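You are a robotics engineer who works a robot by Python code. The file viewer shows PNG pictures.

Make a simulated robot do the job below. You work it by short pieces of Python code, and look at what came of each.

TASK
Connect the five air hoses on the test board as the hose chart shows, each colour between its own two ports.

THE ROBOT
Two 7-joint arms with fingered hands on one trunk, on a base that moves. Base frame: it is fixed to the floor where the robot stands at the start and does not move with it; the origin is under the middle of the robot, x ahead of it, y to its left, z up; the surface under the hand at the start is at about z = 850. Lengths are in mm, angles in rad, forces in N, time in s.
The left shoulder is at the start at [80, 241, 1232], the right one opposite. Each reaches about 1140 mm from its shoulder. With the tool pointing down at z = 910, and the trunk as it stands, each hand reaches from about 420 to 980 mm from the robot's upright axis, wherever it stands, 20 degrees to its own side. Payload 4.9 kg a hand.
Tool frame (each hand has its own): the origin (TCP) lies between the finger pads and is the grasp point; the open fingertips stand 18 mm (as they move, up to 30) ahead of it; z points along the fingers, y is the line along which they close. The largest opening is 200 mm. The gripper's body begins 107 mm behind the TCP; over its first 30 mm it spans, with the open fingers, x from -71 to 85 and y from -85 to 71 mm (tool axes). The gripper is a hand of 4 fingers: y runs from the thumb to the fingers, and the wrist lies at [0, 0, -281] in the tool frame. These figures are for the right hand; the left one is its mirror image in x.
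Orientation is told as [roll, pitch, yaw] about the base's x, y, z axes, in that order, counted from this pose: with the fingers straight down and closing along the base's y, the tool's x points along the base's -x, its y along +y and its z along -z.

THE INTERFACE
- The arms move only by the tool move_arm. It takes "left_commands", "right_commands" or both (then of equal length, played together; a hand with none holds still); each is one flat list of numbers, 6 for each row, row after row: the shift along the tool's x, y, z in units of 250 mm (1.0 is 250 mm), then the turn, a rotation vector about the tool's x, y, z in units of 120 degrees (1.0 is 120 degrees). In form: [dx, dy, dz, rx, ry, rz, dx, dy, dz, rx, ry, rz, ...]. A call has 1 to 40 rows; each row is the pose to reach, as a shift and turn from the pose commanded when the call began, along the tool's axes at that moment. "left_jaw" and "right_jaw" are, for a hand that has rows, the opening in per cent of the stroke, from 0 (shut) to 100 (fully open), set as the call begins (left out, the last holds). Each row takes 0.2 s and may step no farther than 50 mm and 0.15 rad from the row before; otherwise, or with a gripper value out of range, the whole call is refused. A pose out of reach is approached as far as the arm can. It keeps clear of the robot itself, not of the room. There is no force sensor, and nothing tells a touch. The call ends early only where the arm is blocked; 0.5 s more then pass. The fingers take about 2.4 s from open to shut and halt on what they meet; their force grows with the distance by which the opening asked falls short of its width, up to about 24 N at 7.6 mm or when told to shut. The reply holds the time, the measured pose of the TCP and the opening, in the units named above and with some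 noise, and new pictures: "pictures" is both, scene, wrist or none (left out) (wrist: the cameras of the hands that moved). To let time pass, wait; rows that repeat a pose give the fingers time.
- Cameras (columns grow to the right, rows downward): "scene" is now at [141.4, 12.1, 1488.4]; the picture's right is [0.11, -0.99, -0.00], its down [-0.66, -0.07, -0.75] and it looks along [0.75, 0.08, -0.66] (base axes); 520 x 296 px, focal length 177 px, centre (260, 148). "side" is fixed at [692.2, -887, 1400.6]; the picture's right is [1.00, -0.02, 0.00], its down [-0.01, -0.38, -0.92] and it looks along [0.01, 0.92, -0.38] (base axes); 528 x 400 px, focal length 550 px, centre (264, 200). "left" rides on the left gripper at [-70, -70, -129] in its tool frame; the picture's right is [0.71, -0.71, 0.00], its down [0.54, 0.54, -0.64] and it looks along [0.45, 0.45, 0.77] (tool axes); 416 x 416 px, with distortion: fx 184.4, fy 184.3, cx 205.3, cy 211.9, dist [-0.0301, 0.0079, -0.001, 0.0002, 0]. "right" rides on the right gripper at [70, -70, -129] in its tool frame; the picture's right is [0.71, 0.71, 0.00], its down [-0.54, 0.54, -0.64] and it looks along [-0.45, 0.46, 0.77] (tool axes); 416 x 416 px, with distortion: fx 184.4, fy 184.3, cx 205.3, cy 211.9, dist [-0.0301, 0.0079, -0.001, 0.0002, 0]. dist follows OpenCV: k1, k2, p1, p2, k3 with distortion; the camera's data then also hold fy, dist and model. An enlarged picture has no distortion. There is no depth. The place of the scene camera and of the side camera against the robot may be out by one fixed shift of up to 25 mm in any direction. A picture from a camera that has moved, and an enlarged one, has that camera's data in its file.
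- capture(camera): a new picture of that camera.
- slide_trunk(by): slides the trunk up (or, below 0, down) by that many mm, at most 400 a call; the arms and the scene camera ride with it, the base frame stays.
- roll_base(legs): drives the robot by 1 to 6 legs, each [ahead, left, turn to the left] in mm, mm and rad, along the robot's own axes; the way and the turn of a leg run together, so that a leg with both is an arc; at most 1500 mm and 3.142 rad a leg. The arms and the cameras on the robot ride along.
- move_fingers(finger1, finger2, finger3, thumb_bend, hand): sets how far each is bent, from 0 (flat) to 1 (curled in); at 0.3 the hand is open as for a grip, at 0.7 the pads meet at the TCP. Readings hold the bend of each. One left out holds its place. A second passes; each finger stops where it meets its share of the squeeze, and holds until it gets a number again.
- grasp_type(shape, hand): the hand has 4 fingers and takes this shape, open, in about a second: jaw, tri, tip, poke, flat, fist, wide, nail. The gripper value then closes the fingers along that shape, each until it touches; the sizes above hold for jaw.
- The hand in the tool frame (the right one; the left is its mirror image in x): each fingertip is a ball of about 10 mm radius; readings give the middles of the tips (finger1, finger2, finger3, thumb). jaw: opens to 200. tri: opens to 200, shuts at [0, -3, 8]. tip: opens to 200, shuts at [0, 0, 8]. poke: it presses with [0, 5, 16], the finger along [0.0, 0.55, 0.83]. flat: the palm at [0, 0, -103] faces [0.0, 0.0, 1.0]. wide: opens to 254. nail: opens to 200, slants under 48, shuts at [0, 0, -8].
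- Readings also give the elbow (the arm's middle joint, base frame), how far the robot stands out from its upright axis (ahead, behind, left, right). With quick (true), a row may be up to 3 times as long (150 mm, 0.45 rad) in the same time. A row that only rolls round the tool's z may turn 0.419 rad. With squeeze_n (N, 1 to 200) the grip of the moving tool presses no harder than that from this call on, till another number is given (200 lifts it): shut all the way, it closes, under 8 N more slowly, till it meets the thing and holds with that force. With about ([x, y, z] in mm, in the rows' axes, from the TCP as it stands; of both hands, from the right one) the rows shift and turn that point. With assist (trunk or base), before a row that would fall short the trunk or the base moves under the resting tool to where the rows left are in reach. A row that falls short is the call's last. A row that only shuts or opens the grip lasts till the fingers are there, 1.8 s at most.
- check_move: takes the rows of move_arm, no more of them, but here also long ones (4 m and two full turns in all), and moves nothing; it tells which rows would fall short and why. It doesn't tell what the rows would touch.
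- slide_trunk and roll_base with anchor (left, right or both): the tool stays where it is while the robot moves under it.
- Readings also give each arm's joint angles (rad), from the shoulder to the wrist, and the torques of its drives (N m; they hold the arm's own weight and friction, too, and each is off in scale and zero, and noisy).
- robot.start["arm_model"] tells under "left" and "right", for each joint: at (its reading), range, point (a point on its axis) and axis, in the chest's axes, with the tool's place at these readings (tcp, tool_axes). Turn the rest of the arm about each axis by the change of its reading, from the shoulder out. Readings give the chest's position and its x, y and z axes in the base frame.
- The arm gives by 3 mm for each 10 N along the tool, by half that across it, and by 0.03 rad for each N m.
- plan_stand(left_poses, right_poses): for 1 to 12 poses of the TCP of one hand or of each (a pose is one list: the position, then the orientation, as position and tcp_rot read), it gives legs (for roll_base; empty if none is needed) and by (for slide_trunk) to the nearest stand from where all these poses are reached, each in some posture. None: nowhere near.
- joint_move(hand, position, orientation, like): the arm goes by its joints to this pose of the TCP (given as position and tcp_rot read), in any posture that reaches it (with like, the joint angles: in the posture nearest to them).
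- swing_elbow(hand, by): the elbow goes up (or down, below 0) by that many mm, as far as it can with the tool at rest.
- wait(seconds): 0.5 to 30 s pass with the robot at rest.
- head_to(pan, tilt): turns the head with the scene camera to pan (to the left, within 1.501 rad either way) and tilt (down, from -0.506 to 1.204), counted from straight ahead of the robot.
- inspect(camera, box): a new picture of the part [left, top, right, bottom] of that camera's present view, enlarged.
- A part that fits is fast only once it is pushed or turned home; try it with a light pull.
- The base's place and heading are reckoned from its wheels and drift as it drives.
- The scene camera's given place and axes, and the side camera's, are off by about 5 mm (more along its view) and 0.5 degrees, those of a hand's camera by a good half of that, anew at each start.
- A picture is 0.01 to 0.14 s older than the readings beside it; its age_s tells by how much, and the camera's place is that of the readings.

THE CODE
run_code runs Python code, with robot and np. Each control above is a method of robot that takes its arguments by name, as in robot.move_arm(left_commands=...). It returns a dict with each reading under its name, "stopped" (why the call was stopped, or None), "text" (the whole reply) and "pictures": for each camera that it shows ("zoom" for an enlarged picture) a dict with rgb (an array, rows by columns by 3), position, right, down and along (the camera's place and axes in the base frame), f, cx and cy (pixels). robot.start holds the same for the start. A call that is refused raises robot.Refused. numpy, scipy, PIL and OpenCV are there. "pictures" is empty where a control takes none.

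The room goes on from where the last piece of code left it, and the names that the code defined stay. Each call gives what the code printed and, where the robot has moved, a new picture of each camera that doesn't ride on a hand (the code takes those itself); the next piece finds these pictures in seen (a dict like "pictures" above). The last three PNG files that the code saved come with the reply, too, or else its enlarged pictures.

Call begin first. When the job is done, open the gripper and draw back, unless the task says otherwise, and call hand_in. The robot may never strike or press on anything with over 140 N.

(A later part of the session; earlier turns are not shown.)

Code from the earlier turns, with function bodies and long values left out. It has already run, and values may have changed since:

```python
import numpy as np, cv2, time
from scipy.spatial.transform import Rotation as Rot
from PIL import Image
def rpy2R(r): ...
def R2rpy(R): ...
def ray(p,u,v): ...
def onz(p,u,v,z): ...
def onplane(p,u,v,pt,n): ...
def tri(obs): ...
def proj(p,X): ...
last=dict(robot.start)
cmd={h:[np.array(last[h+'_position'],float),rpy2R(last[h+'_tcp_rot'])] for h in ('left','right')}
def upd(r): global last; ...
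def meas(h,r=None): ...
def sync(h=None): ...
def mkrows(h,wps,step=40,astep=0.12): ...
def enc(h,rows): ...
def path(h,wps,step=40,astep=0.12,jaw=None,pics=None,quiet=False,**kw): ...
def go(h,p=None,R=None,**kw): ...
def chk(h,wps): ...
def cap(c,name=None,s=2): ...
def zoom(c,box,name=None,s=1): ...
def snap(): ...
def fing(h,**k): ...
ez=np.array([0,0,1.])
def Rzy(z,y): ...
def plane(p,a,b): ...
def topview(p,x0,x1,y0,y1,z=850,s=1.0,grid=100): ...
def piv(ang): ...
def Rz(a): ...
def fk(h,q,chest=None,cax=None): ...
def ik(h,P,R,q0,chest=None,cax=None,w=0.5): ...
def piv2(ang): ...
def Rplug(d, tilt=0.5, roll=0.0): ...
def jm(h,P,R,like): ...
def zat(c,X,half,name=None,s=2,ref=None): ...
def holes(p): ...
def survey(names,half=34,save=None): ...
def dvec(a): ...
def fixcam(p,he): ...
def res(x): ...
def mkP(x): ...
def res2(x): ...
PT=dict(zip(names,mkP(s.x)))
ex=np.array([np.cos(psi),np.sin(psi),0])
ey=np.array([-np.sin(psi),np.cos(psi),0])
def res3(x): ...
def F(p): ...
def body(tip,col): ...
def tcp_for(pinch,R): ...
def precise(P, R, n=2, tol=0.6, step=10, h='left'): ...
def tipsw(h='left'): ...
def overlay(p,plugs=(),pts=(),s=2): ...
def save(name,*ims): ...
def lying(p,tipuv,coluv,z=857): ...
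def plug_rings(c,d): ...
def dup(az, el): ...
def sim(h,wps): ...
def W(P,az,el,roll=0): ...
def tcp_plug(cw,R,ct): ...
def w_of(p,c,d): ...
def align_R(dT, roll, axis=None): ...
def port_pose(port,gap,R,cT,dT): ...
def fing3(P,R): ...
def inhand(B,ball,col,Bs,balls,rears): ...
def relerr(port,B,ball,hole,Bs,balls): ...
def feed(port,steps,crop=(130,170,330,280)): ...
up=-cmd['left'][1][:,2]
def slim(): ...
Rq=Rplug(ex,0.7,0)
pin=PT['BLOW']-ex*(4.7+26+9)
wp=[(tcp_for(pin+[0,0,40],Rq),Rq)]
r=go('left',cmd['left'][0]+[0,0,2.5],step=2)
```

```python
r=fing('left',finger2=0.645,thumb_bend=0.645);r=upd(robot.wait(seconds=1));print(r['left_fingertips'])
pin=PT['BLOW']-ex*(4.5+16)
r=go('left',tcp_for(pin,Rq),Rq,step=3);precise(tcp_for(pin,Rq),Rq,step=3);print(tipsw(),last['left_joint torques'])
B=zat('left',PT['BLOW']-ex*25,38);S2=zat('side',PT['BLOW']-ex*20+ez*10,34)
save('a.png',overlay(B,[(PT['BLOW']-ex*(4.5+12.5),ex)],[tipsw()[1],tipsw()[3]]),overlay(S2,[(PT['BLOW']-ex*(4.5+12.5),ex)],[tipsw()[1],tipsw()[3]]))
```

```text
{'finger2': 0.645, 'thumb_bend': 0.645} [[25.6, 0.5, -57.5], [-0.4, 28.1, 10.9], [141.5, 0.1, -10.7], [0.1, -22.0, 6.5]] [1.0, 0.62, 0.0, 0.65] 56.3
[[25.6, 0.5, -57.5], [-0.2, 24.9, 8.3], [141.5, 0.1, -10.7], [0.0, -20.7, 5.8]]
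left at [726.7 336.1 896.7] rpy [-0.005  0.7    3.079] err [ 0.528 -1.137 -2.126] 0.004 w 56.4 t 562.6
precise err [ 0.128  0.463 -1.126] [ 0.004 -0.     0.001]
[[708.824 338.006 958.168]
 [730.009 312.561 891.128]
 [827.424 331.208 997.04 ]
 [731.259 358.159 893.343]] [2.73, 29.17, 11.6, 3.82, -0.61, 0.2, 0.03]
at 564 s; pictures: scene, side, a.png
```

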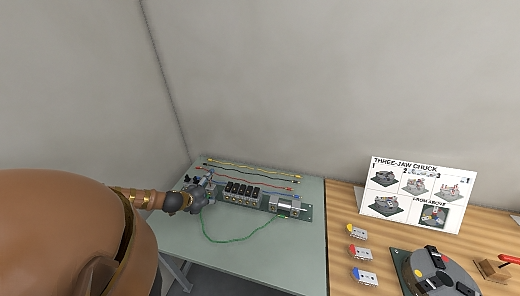

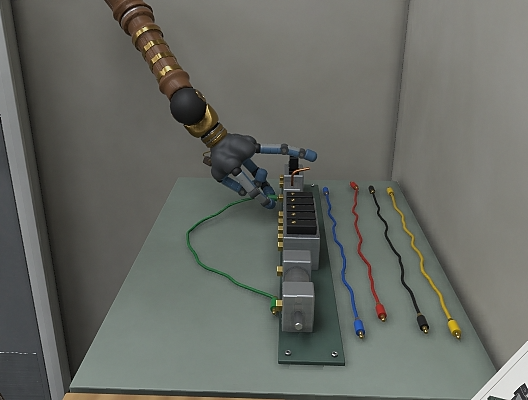

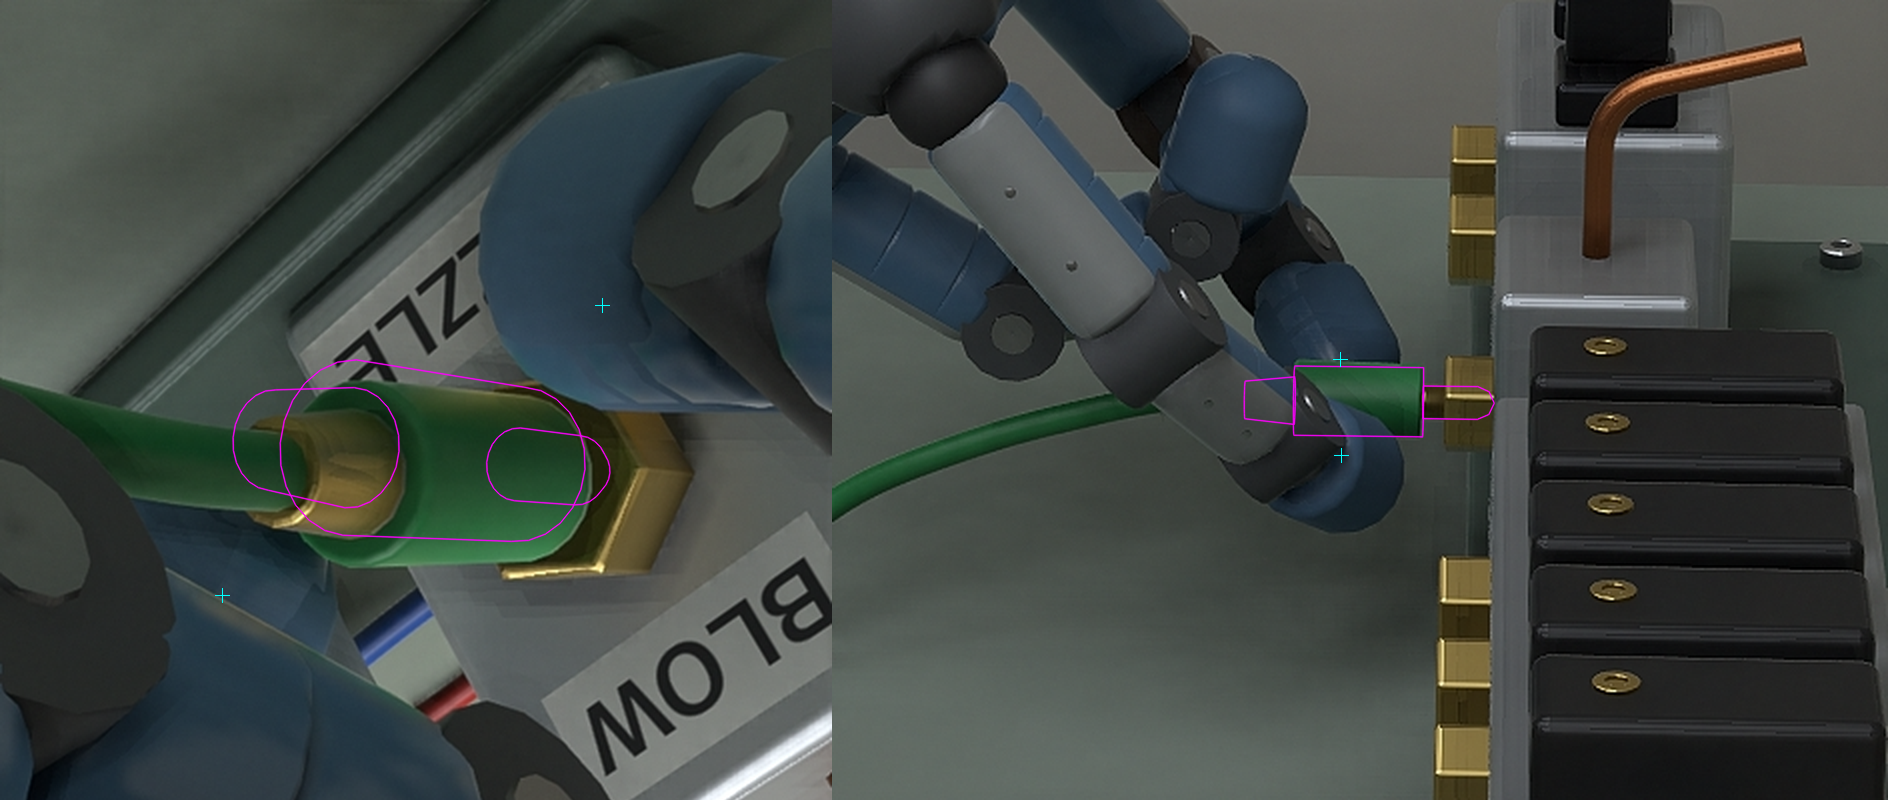

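```python
r=go('left',cmd['left'][0]+[0,0,2.5]+ey*0.5,step=2,squeeze_n=16)
r=fing('left',finger2=0.665,thumb_bend=0.66)
r=fing('left',finger2=0.695,thumb_bend=0.69);r=upd(robot.wait(seconds=0.5));print(r['left_fingertips'],tipsw(),r['left_joint torques'])
feed('BLOW',[0,-2,-4,-6,-8,-10]);print(tipsw(),last['left_joint torques'])
```

```text
left at [725.3 338.7 899.4] rpy [-0.005  0.7    3.079] err [-0.446 -0.81  -2.579] 0.004 w 56.4 t 564.9
{'finger2': 0.665, 'thumb_bend': 0.66} [[25.6, 0.5, -57.5], [0.0, 19.9, 9.4], [141.5, 0.1, -10.7], [-0.3, -17.1, 6.1]] [1.0, 0.66, 0.0, 0.67] 55.4
{'finger2': 0.695, 'thumb_bend': 0.69} [[25.6, 0.5, -57.5], [0.5, 18.9, 12.3], [141.5, 0.1, -10.7], [0.1, -9.6, 6.9]] [1.0, 0.65, 0.0, 0.7] 54.8
[[25.6, 0.5, -57.5], [0.5, 18.9, 12.3], [141.5, 0.1, -10.7], [0.1, -9.6, 6.9]] [[707.615 340.016 961.066]
 [732.33  320.617 891.399]
 [826.229 333.477 999.94 ]
 [730.158 349.261 895.446]] [1.24, 27.97, 12.65, 5.0, -0.78, 0.91, 0.03]
0 moved [0. 0. 0.] rot [0. 0. 0.] [0.5, 18.9, 12.3] [0.1, -9.6, 6.9] tq [-0.77, 0.95]
-2 moved [0.1 1.  1.2] rot [ 0.     0.    -0.001] [0.5, 18.9, 12.3] [0.1, -9.6, 6.9] tq [-0.59, 0.85]
-4 moved [-1.9 -1.7 -0.7] rot [ 0.     0.    -0.004] [0.0, 18.9, 11.4] [-0.3, -10.9, 7.4] tq [-0.39, 0.33]
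-6 moved [-4.6 -1.9  0. ] rot [ 0.     0.    -0.004] [1.6, 18.5, 12.6] [-0.1, -11.3, 5.7] tq [-0.33, 0.62]
-8 moved [-6.6  0.3  0.2] rot [ 0.     0.    -0.002] [2.7, 21.6, 13.7] [-0.3, -7.7, 4.4] tq [-0.22, 1.38]
-10 moved [-8.3  2.2  0.5] rot [ 0.002 -0.    -0.003] [3.1, 22.5, 13.3] [0.0, -7.2, 5.1] tq [-0.08, 1.37]
[[ 699.41   342.672  961.564]
 [ 726.494  319.556  892.753]
 [ 818.002  335.752 1000.439]
 [ 720.607  349.623  897.255]] [2.38, 26.91, 9.51, 7.85, -0.08, 1.37, 0.02]
at 572 s; pictures: scene, side, b.png, a.png
```

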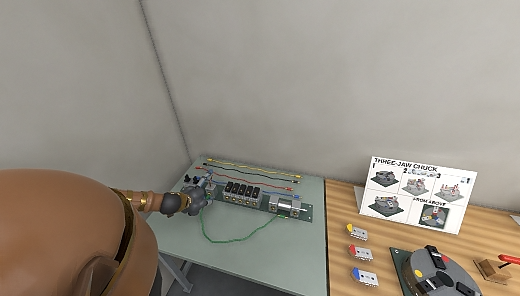

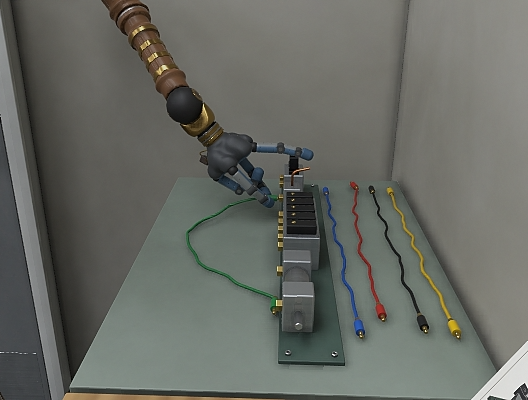

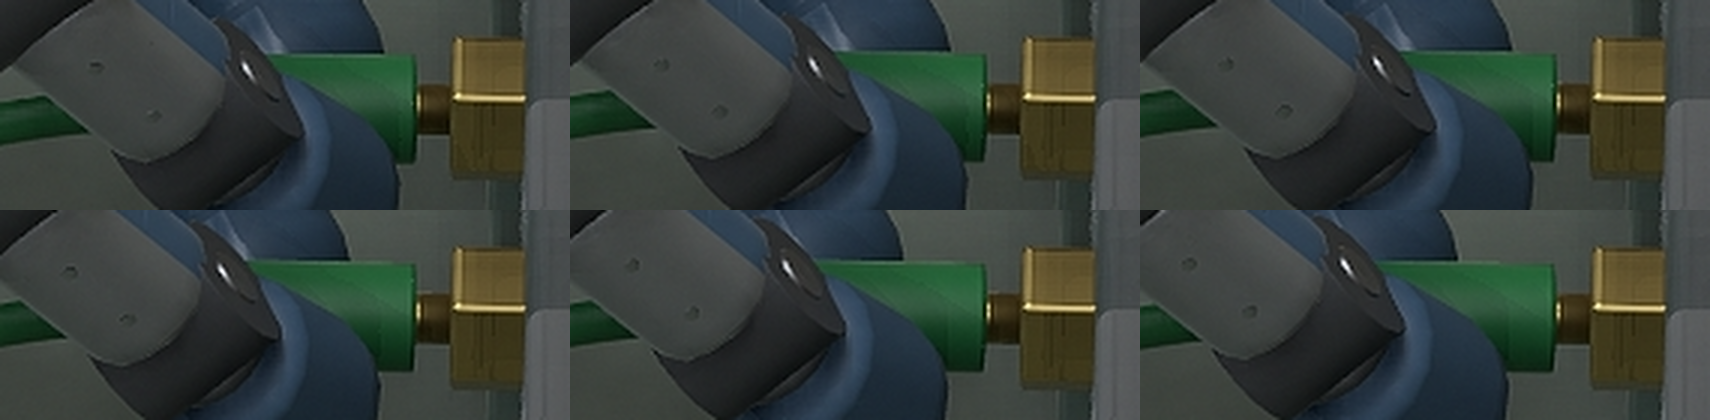

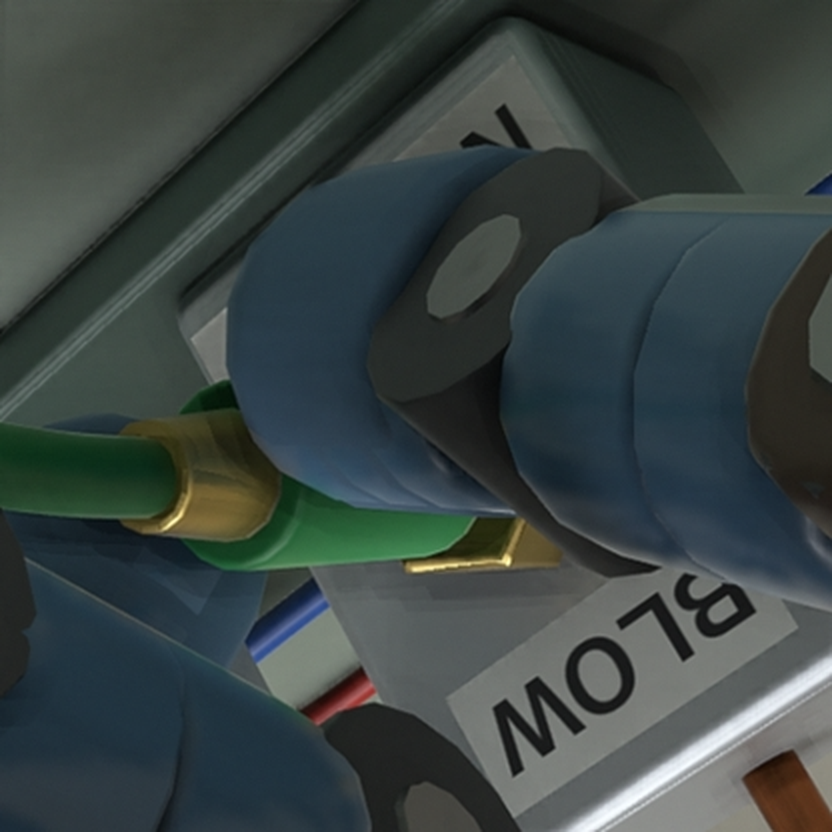

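```python
r=fing('left',finger2=0.635,thumb_bend=0.635);r=upd(robot.wait(seconds=0.7))
r=path('left',[(cmd['left'][0]+[0,0,40],None),([650,335,1030],None)],step=15,squeeze_n=200)
r=fing('left',finger2=0.5,thumb_bend=0.5);r=upd(robot.wait(seconds=1))
r=fing('left',finger1=0.0);r=upd(robot.wait(seconds=4));print(r['left_fingertips'])
r=upd(robot.grasp_type(shape='tip',hand='left'))
Rq=Rplug(ex,0.2,-0.35);pin=PT['BLOW']-ex*(4.6+15);up=Rot.from_rotvec(ex*0.35).as_matrix()@ez
r=go('left',tcp_for(pin+up*120,Rq),Rq,jaw=13);r=upd(robot.wait(seconds=2));print(r['left_fingertips'])
r=go('left',tcp_for(pin+up*30,Rq),step=15);r=go('left',tcp_for(pin+up*4,Rq),step=6);precise(tcp_for(pin+up*1,Rq),Rq,step=3);print(tipsw(),last['left_joint torques'])
B=zat('left',PT['BLOW']-ex*20,38);S2=zat('side',PT['BLOW']+ez*10,34)
save('a.png',overlay(B,[(PT['BLOW']-ex*(4.6+12.5),ex)],[tipsw()[1],tipsw()[3],PT['BLOW']]),overlay(S2,[(PT['BLOW']-ex*(4.6+12.5),ex)],[tipsw()[1],tipsw()[3]]))
```

```text
{'finger2': 0.635, 'thumb_bend': 0.635} [[25.6, 0.5, -57.5], [0.3, 31.5, 12.4], [141.5, 0.1, -10.7], [0.5, -24.2, 6.1]] [1.0, 0.6, 0.0, 0.63] 56.9
left at [ 650.3  334.2 1029.7] rpy [-0.008  0.7    3.078] err [ 0.3 -0.8 -0.3] 0.006 w 57.4 t 576.9
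{'finger2': 0.5, 'thumb_bend': 0.5} [[25.6, 0.5, -57.5], [0.7, 52.8, 7.6], [141.5, 0.1, -10.7], [0.6, -60.1, 8.2]] [1.0, 0.53, 0.0, 0.5] 77.0
{'finger1': 0.0} [[6.0, -0.2, -21.2], [0.6, 59.2, 8.0], [141.5, 0.1, -10.7], [0.6, -60.1, 8.2]] [0.82, 0.5, 0.0, 0.5] 51.5
[[-139.9, 0.3, -9.5], [0.6, 59.2, 8.0], [141.5, 0.1, -10.7], [0.6, -60.1, 8.2]]
left at [ 729.1  292.7 1012.2] rpy [-0.361  0.189  3.015] err [ 1.116 -0.511 -0.597] 0.006 w 42.5 t 588.3
[[-145.7, -0.1, -12.7], [0.1, 22.6, 8.0], [144.4, -0.1, -11.8], [0.3, -21.9, 7.4]]
left at [731.8 323.  927.7] rpy [-0.361  0.189  3.015] err [ 1.954 -1.016 -0.554] 0.006 w 25.7 t 592.4
left at [730.8 332.1 902.3] rpy [-0.361  0.189  3.015] err [ 0.417 -0.815 -1.53 ] 0.006 w 25.7 t 593.9
precise err [-0.145 -1.342 -0.312] [ 0.004 -0.002  0.004]
[[585.564 346.593 885.031]
 [730.967 314.05  885.527]
 [869.134 309.807 939.571]
 [733.358 355.499 901.554]] [2.69, 31.4, 11.67, 1.63, -0.43, -0.47, 0.04]
at 595 s; pictures: scene, side, a.png
```

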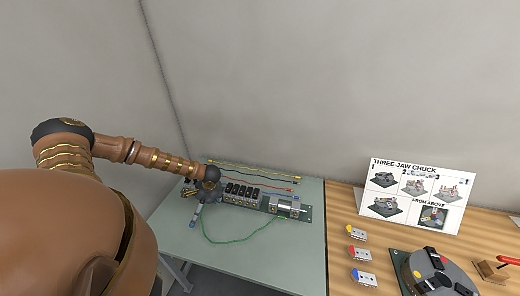

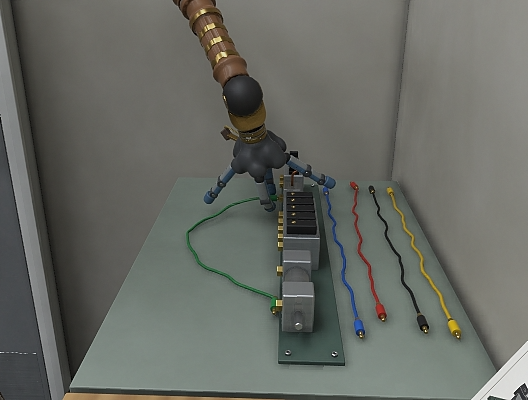

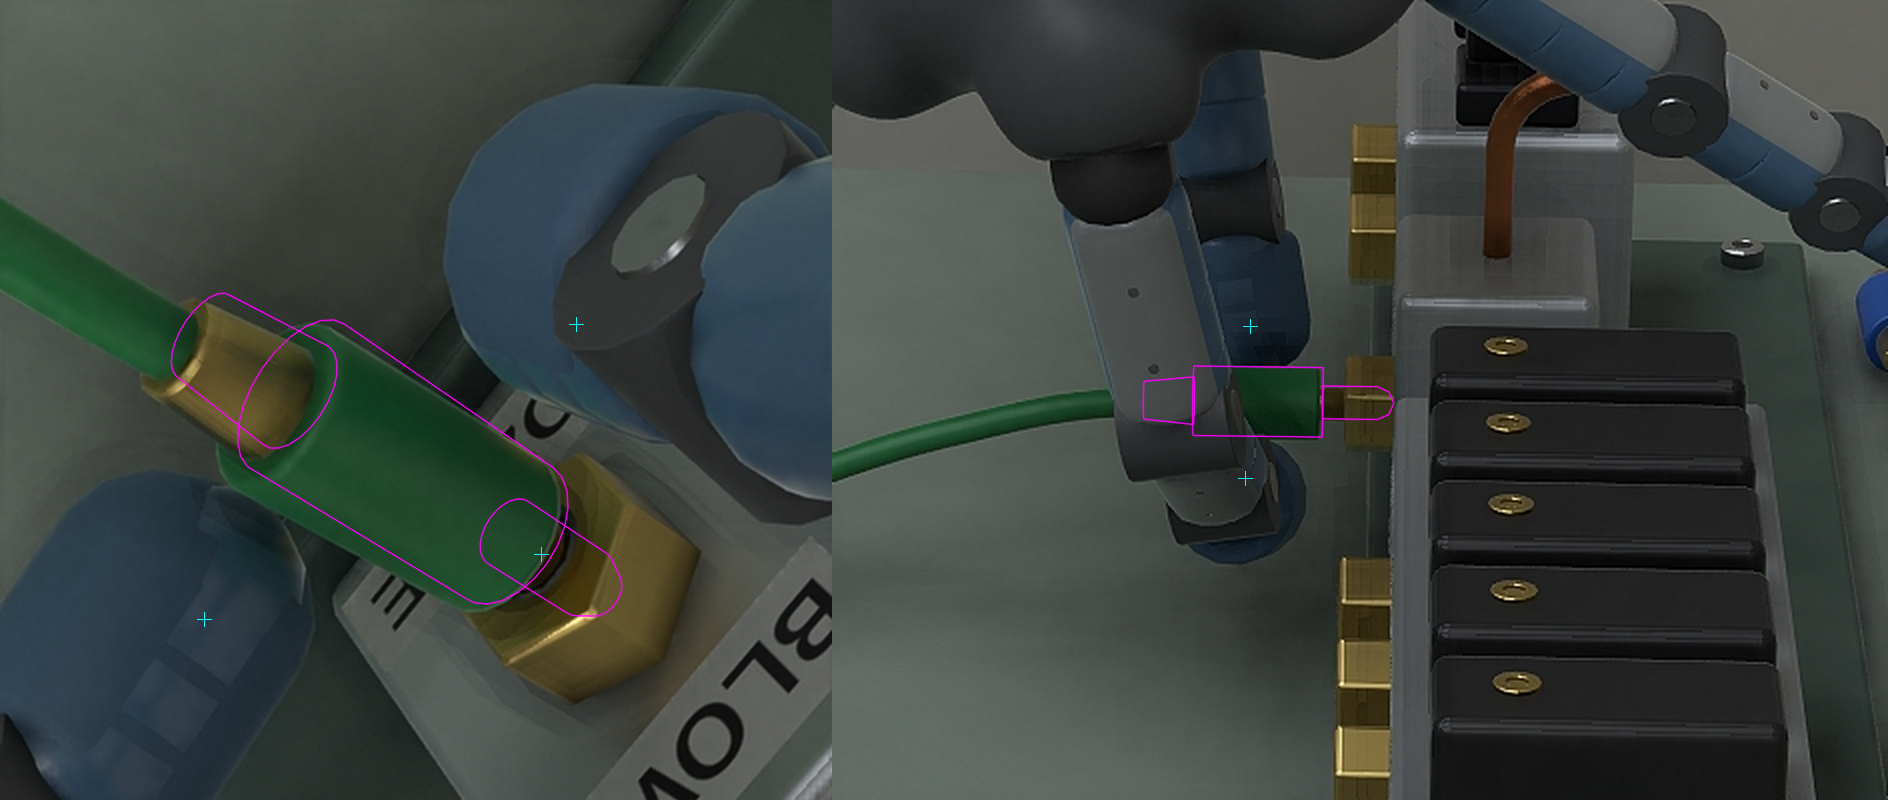

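```python
r=go('left',cmd['left'][0]-ey*0.8+ez*0.7,step=2,quiet=True)
r=go('left',jaw=0);r=upd(robot.wait(seconds=1));print(r['left_fingertips'],r['left_gripper_width'],tipsw(),r['left_joint torques'])
feed('BLOW',[0,-2,-4,-6,-8,-10]);print(tipsw(),last['left_joint torques'])
```

```text
left at [729.5 331.8 902.7] rpy [-0.361  0.189  3.017] err [ 0.174 -0.8   -0.854] 0.008 w 10.6 t 598.2
[[-116.6, -0.5, 5.3], [-0.4, 14.0, 7.7], [115.9, -0.3, 5.9], [0.2, -14.3, 6.9]] 10.6 [[616.979 348.567 876.197]
 [729.964 321.367 890.793]
 [843.633 319.745 919.258]
 [731.853 347.531 901.458]] [1.91, 31.36, 12.24, 2.68, -0.14, -0.15, 0.02]
0 moved [0. 0. 0.] rot [0. 0. 0.] [-0.4, 14.0, 7.7] [0.2, -14.3, 6.9] tq [-0.09, -0.15]
-2 moved [-0.4 -0.2  0. ] rot [-0.    -0.002 -0.   ] [0.9, 14.1, 8.2] [0.2, -14.3, 6.9] tq [0.57, -0.41]
-4 moved [-0.2  0.3 -0.2] rot [ 0.001 -0.002 -0.004] [0.9, 14.1, 8.2] [0.2, -14.3, 6.9] tq [1.1, -0.98]
-6 moved [-2.   1.1 -0.4] rot [ 0.001 -0.    -0.004] [0.1, 14.2, 8.0] [0.2, -14.3, 6.9] tq [0.41, -0.69]
-8 moved [-7.2 -0.2  0.3] rot [-0.001  0.001 -0.003] [-0.3, 14.1, 8.1] [0.2, -14.3, 6.9] tq [-0.22, -0.33]
-10 moved [-9.2 -0.9 -0.2] rot [-0.001  0.001 -0.003] [-0.3, 14.1, 8.1] [0.2, -14.3, 6.9] tq [-0.28, -0.36]
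[[609.389 347.147 874.881]
 [720.897 321.079 890.217]
 [834.412 319.095 918.94 ]
 [722.702 347.222 901.242]] [2.09, 31.35, 11.83, 0.94, -0.28, -0.36, 0.0]
at 604 s; pictures: scene, side, b.png, a.png
```

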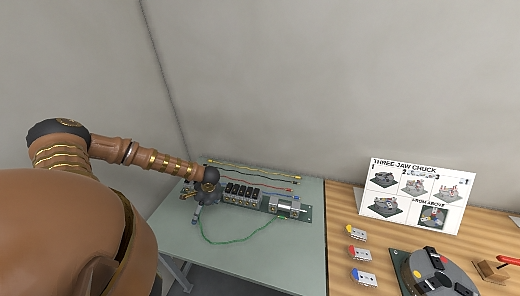

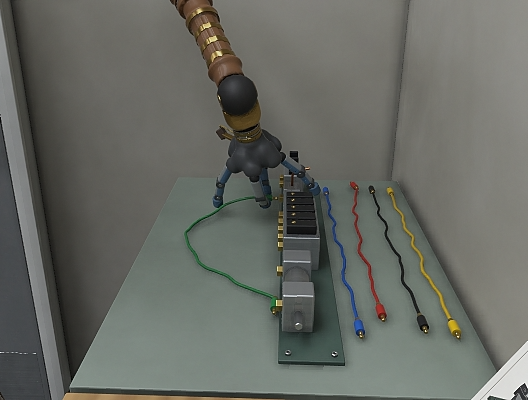

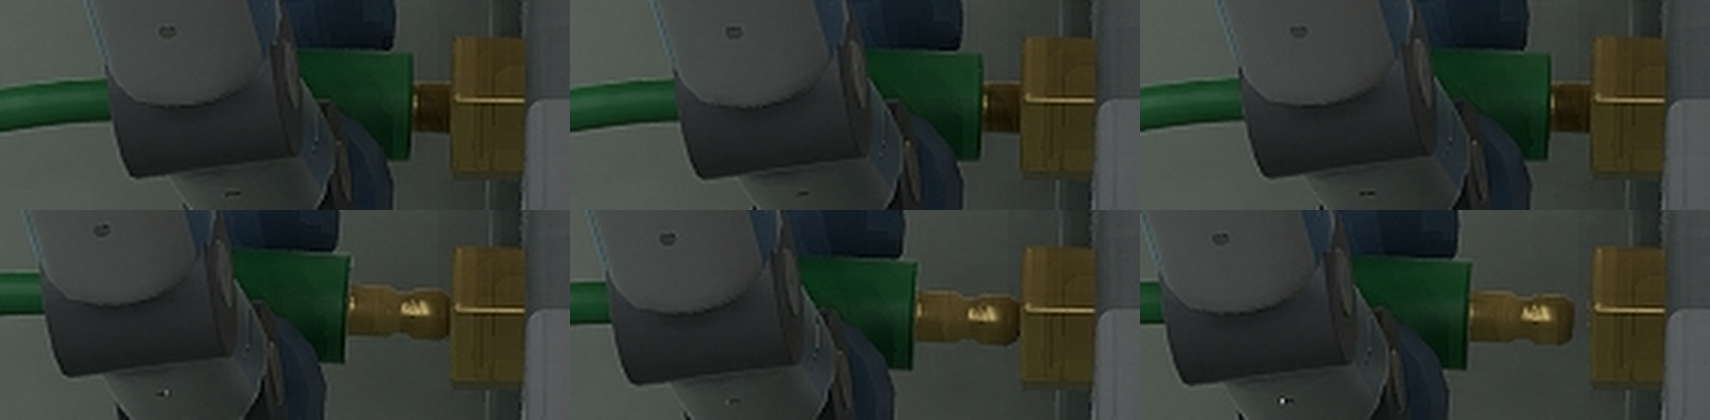

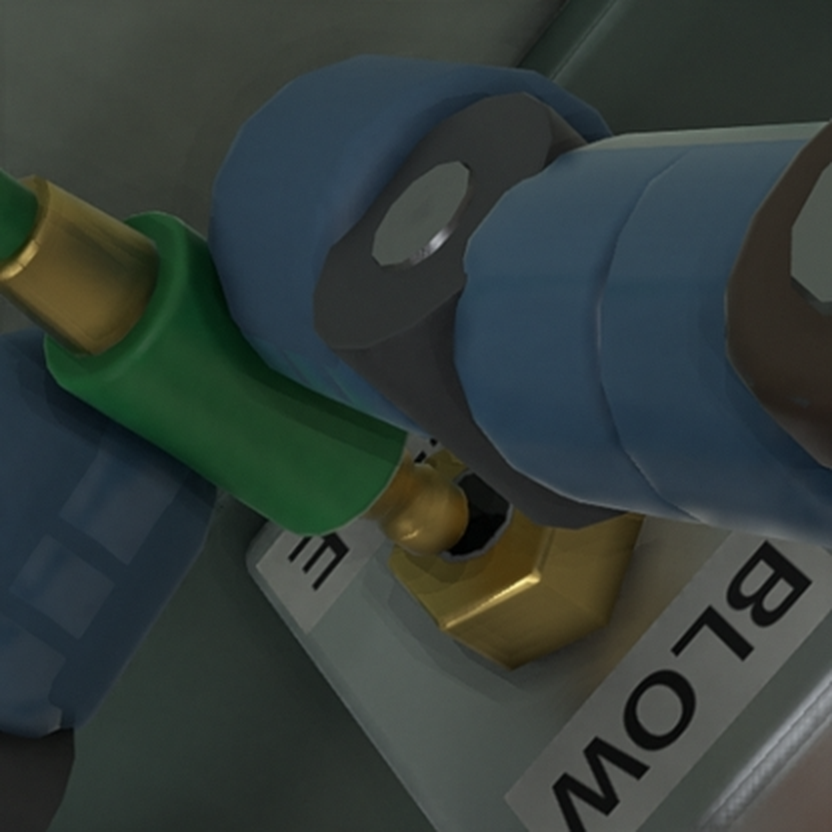

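```python
B=zat('left',PT['BLOW']-ex*20,38);Bs=zat('side',PT['BLOW']+ez*10,34)
save('a.png',overlay(B,[],[PT['BLOW']]),overlay(Bs,[],[PT['BLOW']]))
```

```text
at 604 s; pictures: a.png
```

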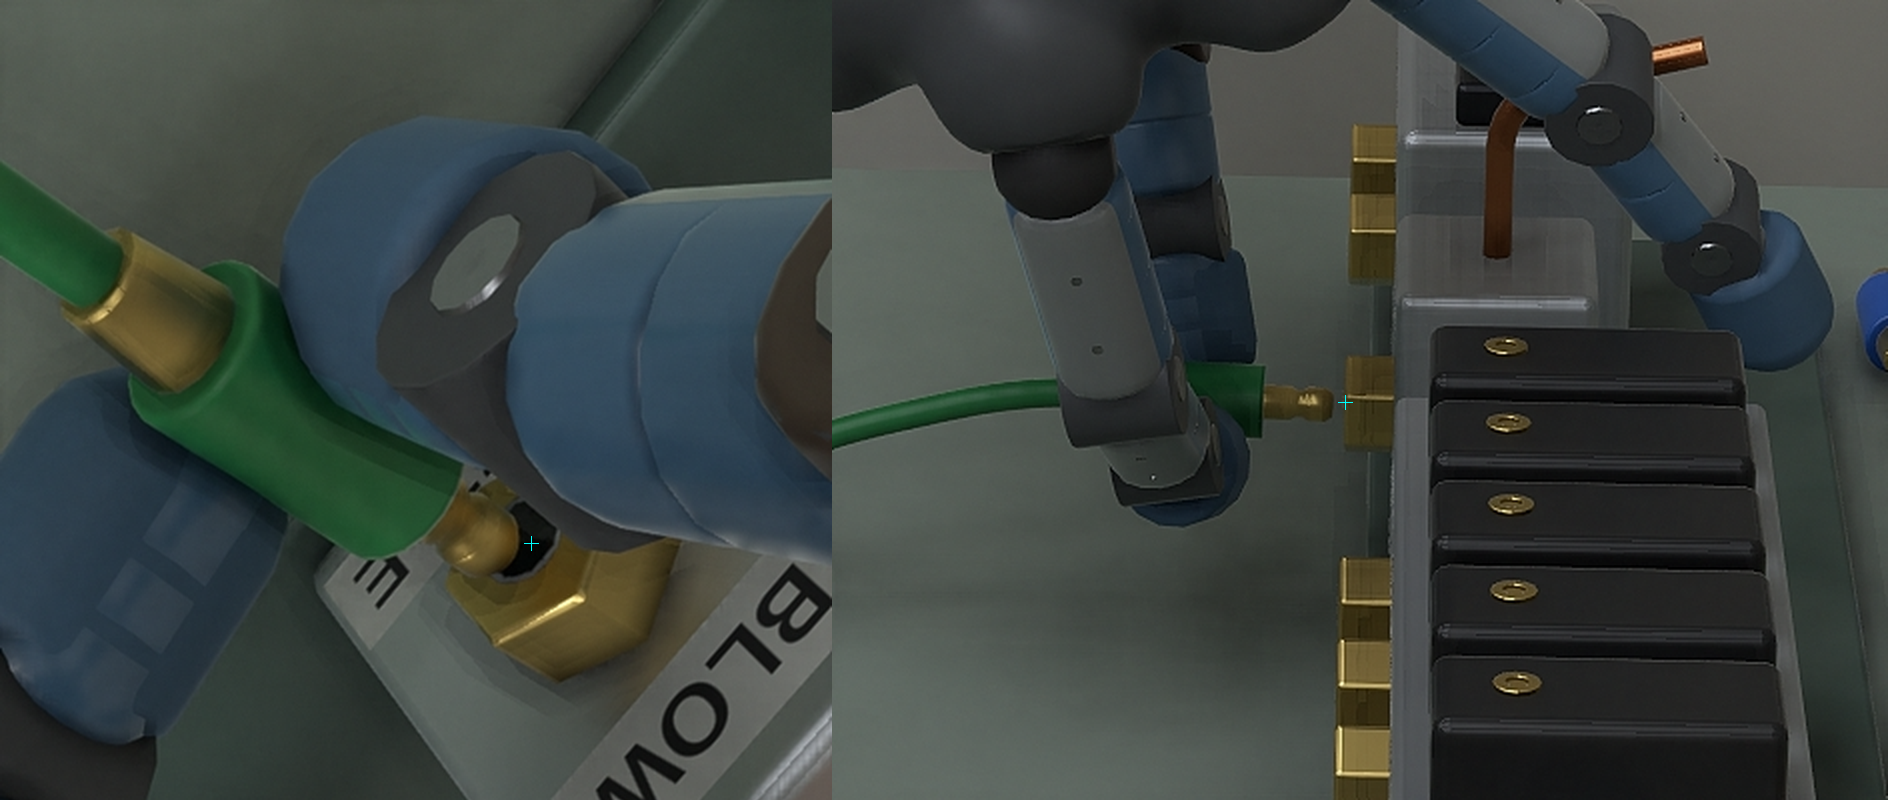

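```python
cT,dT=inhand(B,(481,539),(97,273),Bs,(484,404),(228,392))
le,gap=relerr('BLOW',B,(481,539),(520,538),Bs,(484,404))
def square(cT,dT,le,dgap,maxrot=0.2):
    # rotate about the nipple ball so the plug lies along ex, remove lateral error, advance dgap
    pm,Rm=meas('left');dw=Rm@dT;ax=np.cross(dw,ex);ang=np.arcsin(np.linalg.norm(ax));Q=Rot.from_rotvec(ax/max(np.linalg.norm(ax),1e-9)*min(ang,maxrot)).as_matrix()
    b=cT+dT*23.5;pc_,Rc_=cmd['left'];Rn=Q@Rc_
    pn=pc_+Rc_@b-Rn@b-le+ex*dgap
    print('turn',round(ang,3));r=go('left',pn,Rn,step=2,astep=0.02,quiet=True);r=upd(robot.wait(seconds=0.5))
def look(port,h=38):
    global B,Bs
    B=zat('left',PT[port]-ex*20,h);Bs=zat('side',PT[port]+ez*10,34)
    save('a.png',overlay(B,[],[PT[port]]),overlay(Bs,[],[PT[port]]))
square(cT,dT,le,-1.5);look('BLOW')
```

```text
in hand c [ 0.068 -1.227 10.003] d [0.977 0.04  0.209] miss [0.1, 0.1] world d (board) [ 0.999 -0.033 -0.023] plane angle 77.0
hole [751.365 335.448 892.173] [0.5, 0.5] ball [745.916 333.812 893.301] [0.1, 0.1] ball-hole lateral (y,z) [-1.962  1.065] gap 2.0
turn 0.04
at 606 s; pictures: scene, side, a.png
```

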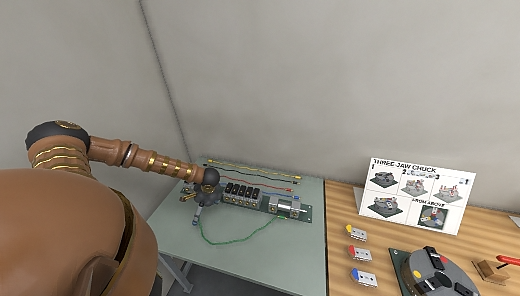

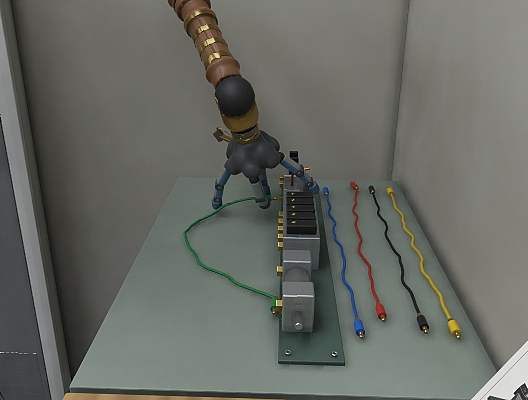

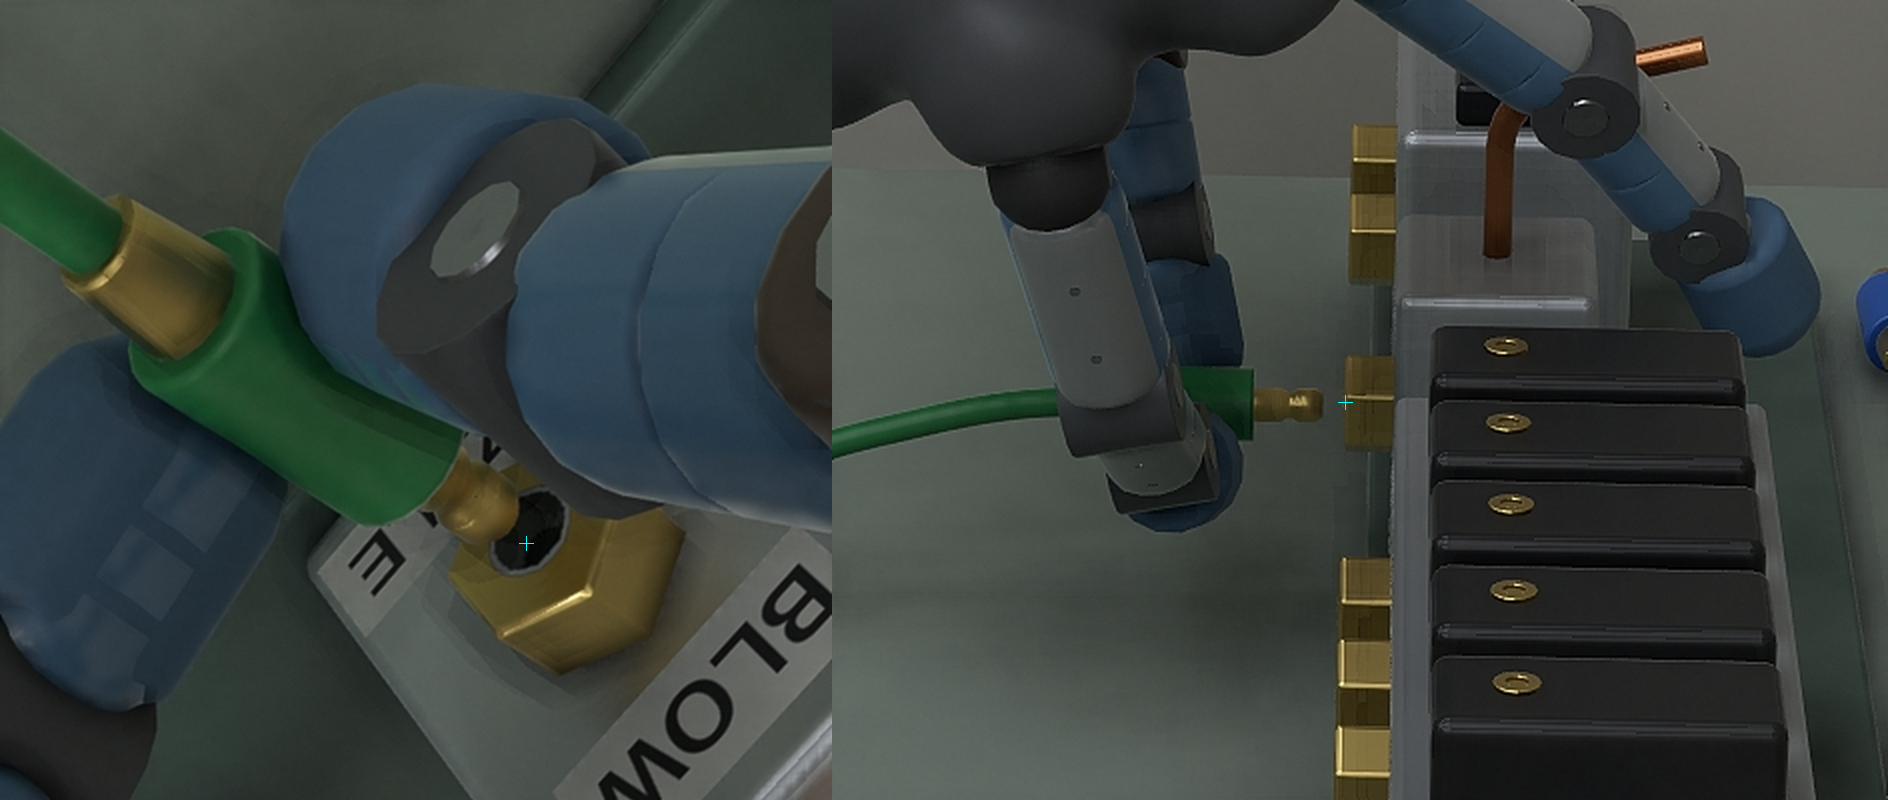

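```python
def jac(q):
    P,R,pts=fk('left',q);J=np.zeros((3,7))
    for i in range(7):
        dq=np.array(q,float);dq[i]+=1e-4;J[:,i]=(fk('left',dq)[0]-P)/1e-4
    return J/1000
WT=np.array([1/0.8,1/0.9,1/0.8,1/0.8,1/0.2,1/0.25,1/0.1])
def force(t0):
    J=jac(last['left_joint angles']);dt=np.array(last['left_joint torques'])-t0
    f=np.linalg.lstsq((J.T*WT[:,None]),dt*WT,rcond=None)[0];return np.array([f@ex,f@ey,f[2]])
def gapmm(p,port,col):
    q=F(p);ss=np.arange(-30,2,0.1);vals=[]
    o,dd=q['position'],None;v=PT[port]-q['position'];n=np.cross(ex,v);n/=np.linalg.norm(n)
    im=p['rgb'].astype('float32')
    prof=[]
    for off in (-5.5,-5,5,5.5):
        uv=proj(q,PT[port]+np.outer(ss,ex)+n*off).astype('float32');prof.append(cv2.remap(im,uv[None,:,0]-0.5,uv[None,:,1]-0.5,cv2.INTER_LINEAR)[0])
    return ss,prof
def feed(port,steps,maxf=32,per=3):
    base=cmd['left'][0].copy();p0,R0_=meas('left');ims=[];ref=cap('side');t0=np.array(last['left_joint torques'])
    for s_ in steps:
        r=go('left',base+ex*s_,step=per,quiet=True);r=upd(robot.wait(seconds=0.5));pm,Rm=meas('left');dp=pm-p0;f=force(t0)
        print(s_,'moved',np.round([dp@ex,dp@ey,dp[2]],1),'F',np.round(f,1),r['left_fingertips'][1],r['left_fingertips'][3])
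        p=zat('side',PT[port],34,ref=ref);uv=proj(F(p),PT[port])[0];u,v=int(uv[0]),int(uv[1])
        im=cv2.resize(p['rgb'][v-30:v+30,u-110:u+40],None,fx=3,fy=3,interpolation=cv2.INTER_LANCZOS4);im=np.clip(im*1.4,0,255).astype('uint8')
        cv2.putText(im,f'{s_} F{f[0]:.0f}',(330,16),0,0.55,(255,255,255),1)
        for g in range(0,16,2):
            uu=(proj(F(p),PT[port]-ex*g)[0][0]-(u-110))*3;cv2.line(im,(int(uu),170),(int(uu),179),(0,255,255),1)
        ims.append(im)
        if abs(f[0])>maxf: break
    while len(ims)%4: ims.append(ims[0]*0)
    Image.fromarray(np.vstack([np.hstack(ims[i:i+4]) for i in range(0,len(ims),4)])).save('b.png')
    B=zat('left',PT[port]-ex*12,35);save('a.png',overlay(B))
cT,dT=inhand(B,(480,505),(96,240),Bs,(474,405),(226,401))
le,gap=relerr('BLOW',B,(480,505),(530,531),Bs,(474,405))
r=go('left',cmd['left'][0]-le+ex*(gap-1),step=2,quiet=True)
feed('BLOW',[3,6,9,11,13,15,17,19,21,23,25,27])
```

```text
in hand c [ 0.021 -1.043  9.636] d [0.976 0.043 0.213] miss [0.3, 0.3] world d (board) [ 1.     0.001 -0.004] plane angle 77.0
hole [751.799 336.755 891.982] [0.0, 0.0] ball [744.204 336.51  892.169] [0.3, 0.3] ball-hole lateral (y,z) [-0.687 -0.058] gap 4.3
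3 moved [ 4.1 -0.8  0.1] F [ 0.7  0.9 -0.6] [-0.1, 13.8, 7.9] [0.2, -14.3, 6.9]
6 moved [ 5.4 -0.7 -0.5] F [ 3.6  0.9 -0.8] [-0.1, 13.8, 7.9] [0.2, -14.3, 6.9]
9 moved [ 9.2 -2.5 -0.2] F [ 4.1  0.4 -1.1] [-0.1, 15.2, 8.3] [0.2, -14.3, 6.9]
11 moved [ 8.6 -1.6  0.1] F [ 6.2  0.7 -1.7] [-0.1, 15.2, 8.3] [0.2, -14.3, 6.9]
13 moved [ 9.7 -0.4  0.4] F [ 9.3 -0.1 -0.5] [-0.9, 13.7, 7.0] [0.2, -14.3, 6.9]
15 moved [11.9 -1.4  0.8] F [11.3 -0.5 -0.7] [-0.9, 13.7, 7.0] [0.2, -14.3, 6.9]
17 moved [13.6 -0.8  0.2] F [14.2 -0.5 -1.3] [-0.9, 13.7, 7.0] [0.2, -14.3, 6.9]
19 moved [17.1 -0.4  0.6] F [11.5  0.6 -0.7] [-0.1, 13.4, 6.7] [0.2, -14.3, 6.9]
21 moved [17.5 -0.4  0.7] F [14.9 -0.2 -0.7] [-0.6, 14.1, 7.7] [0.2, -14.3, 6.9]
23 moved [19.8 -0.9  1.1] F [16.   0.  -2.4] [-3.0, 12.9, 7.2] [0.2, -14.3, 6.9]
25 moved [19.5 -0.7  0.8] F [17.6 -0.6 -1.5] [-4.1, 12.9, 5.7] [0.2, -14.3, 6.9]
27 moved [22.3 -1.   0.9] F [18.2 -1.  -1.4] [-6.1, 12.6, 6.7] [0.2, -14.3, 6.9]
at 621 s; pictures: scene, side, b.png, a.png
```

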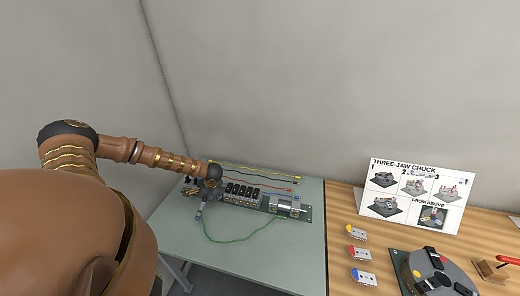

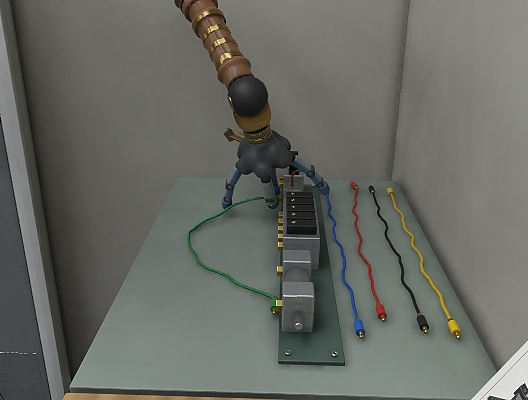

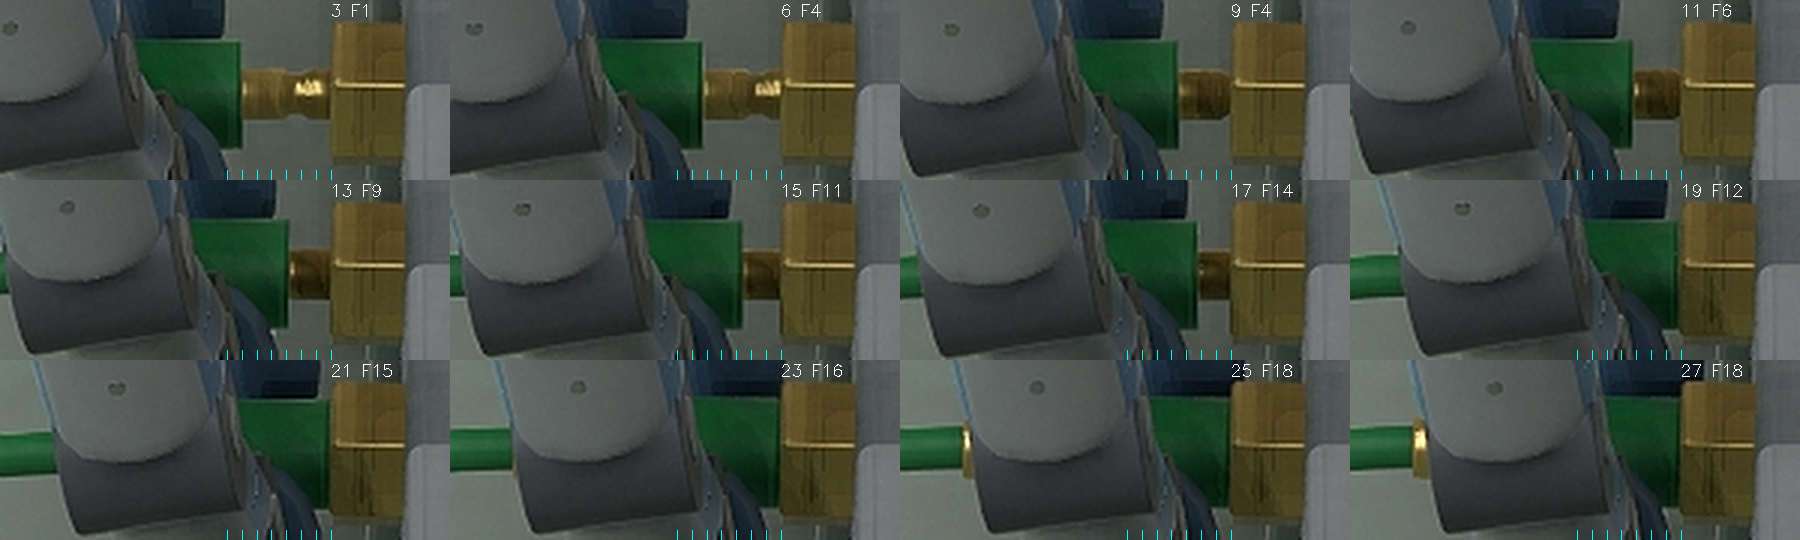

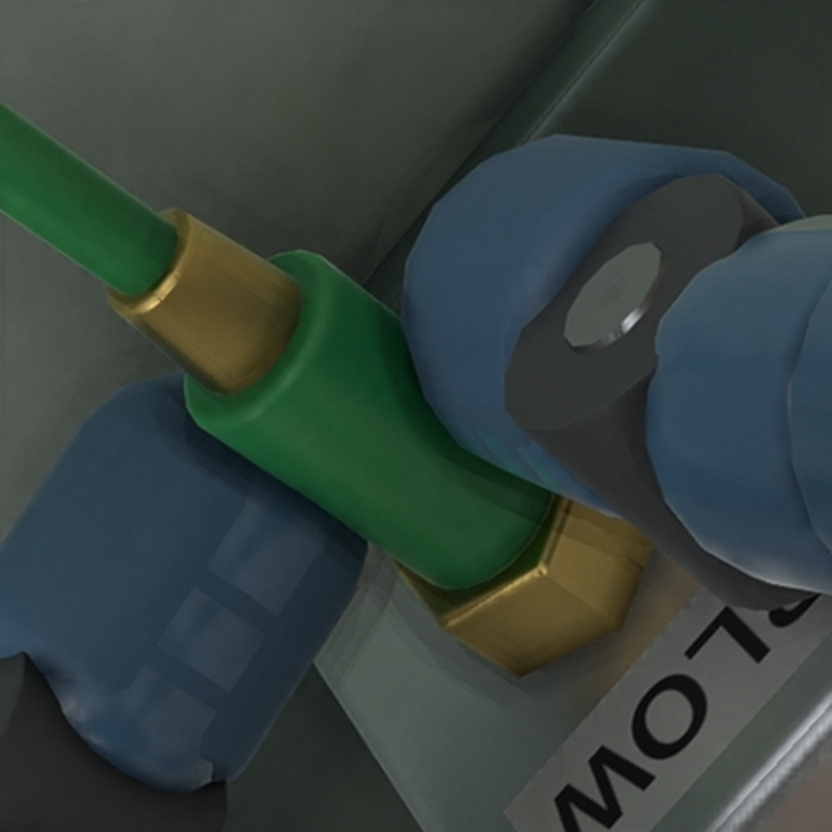

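```python
feed('BLOW',[-4,-8,-11,-13,-15,-16.5],maxf=27);print(last['left_joint torques'])
```

```text
-4 moved [-0.6  0.1  0.1] F [-6.4  1.7  0.4] [-4.8, 12.7, 7.3] [0.2, -14.3, 6.9]
-8 moved [-1.2 -0.1 -0.1] F [-14.6   0.6   2.1] [-4.8, 12.7, 7.3] [-0.4, -13.6, 7.2]
-11 moved [-2.   0.5 -1.4] F [-21.9   1.4   1.8] [-4.3, 12.8, 7.4] [-0.4, -13.6, 7.2]
-13 moved [-2.4  0.5 -1.5] F [-26.6   0.9   0. ] [-4.3, 12.8, 7.4] [-0.4, -13.6, 7.2]
-15 moved [-3.7 -0.5 -1.1] F [-29.6   1.3   1.8] [-4.3, 12.8, 7.4] [-0.4, -13.6, 7.2]
[5.46, 28.99, 6.69, 4.63, 2.2, -1.77, 0.05]
at 628 s; pictures: scene, side, b.png, a.png
```

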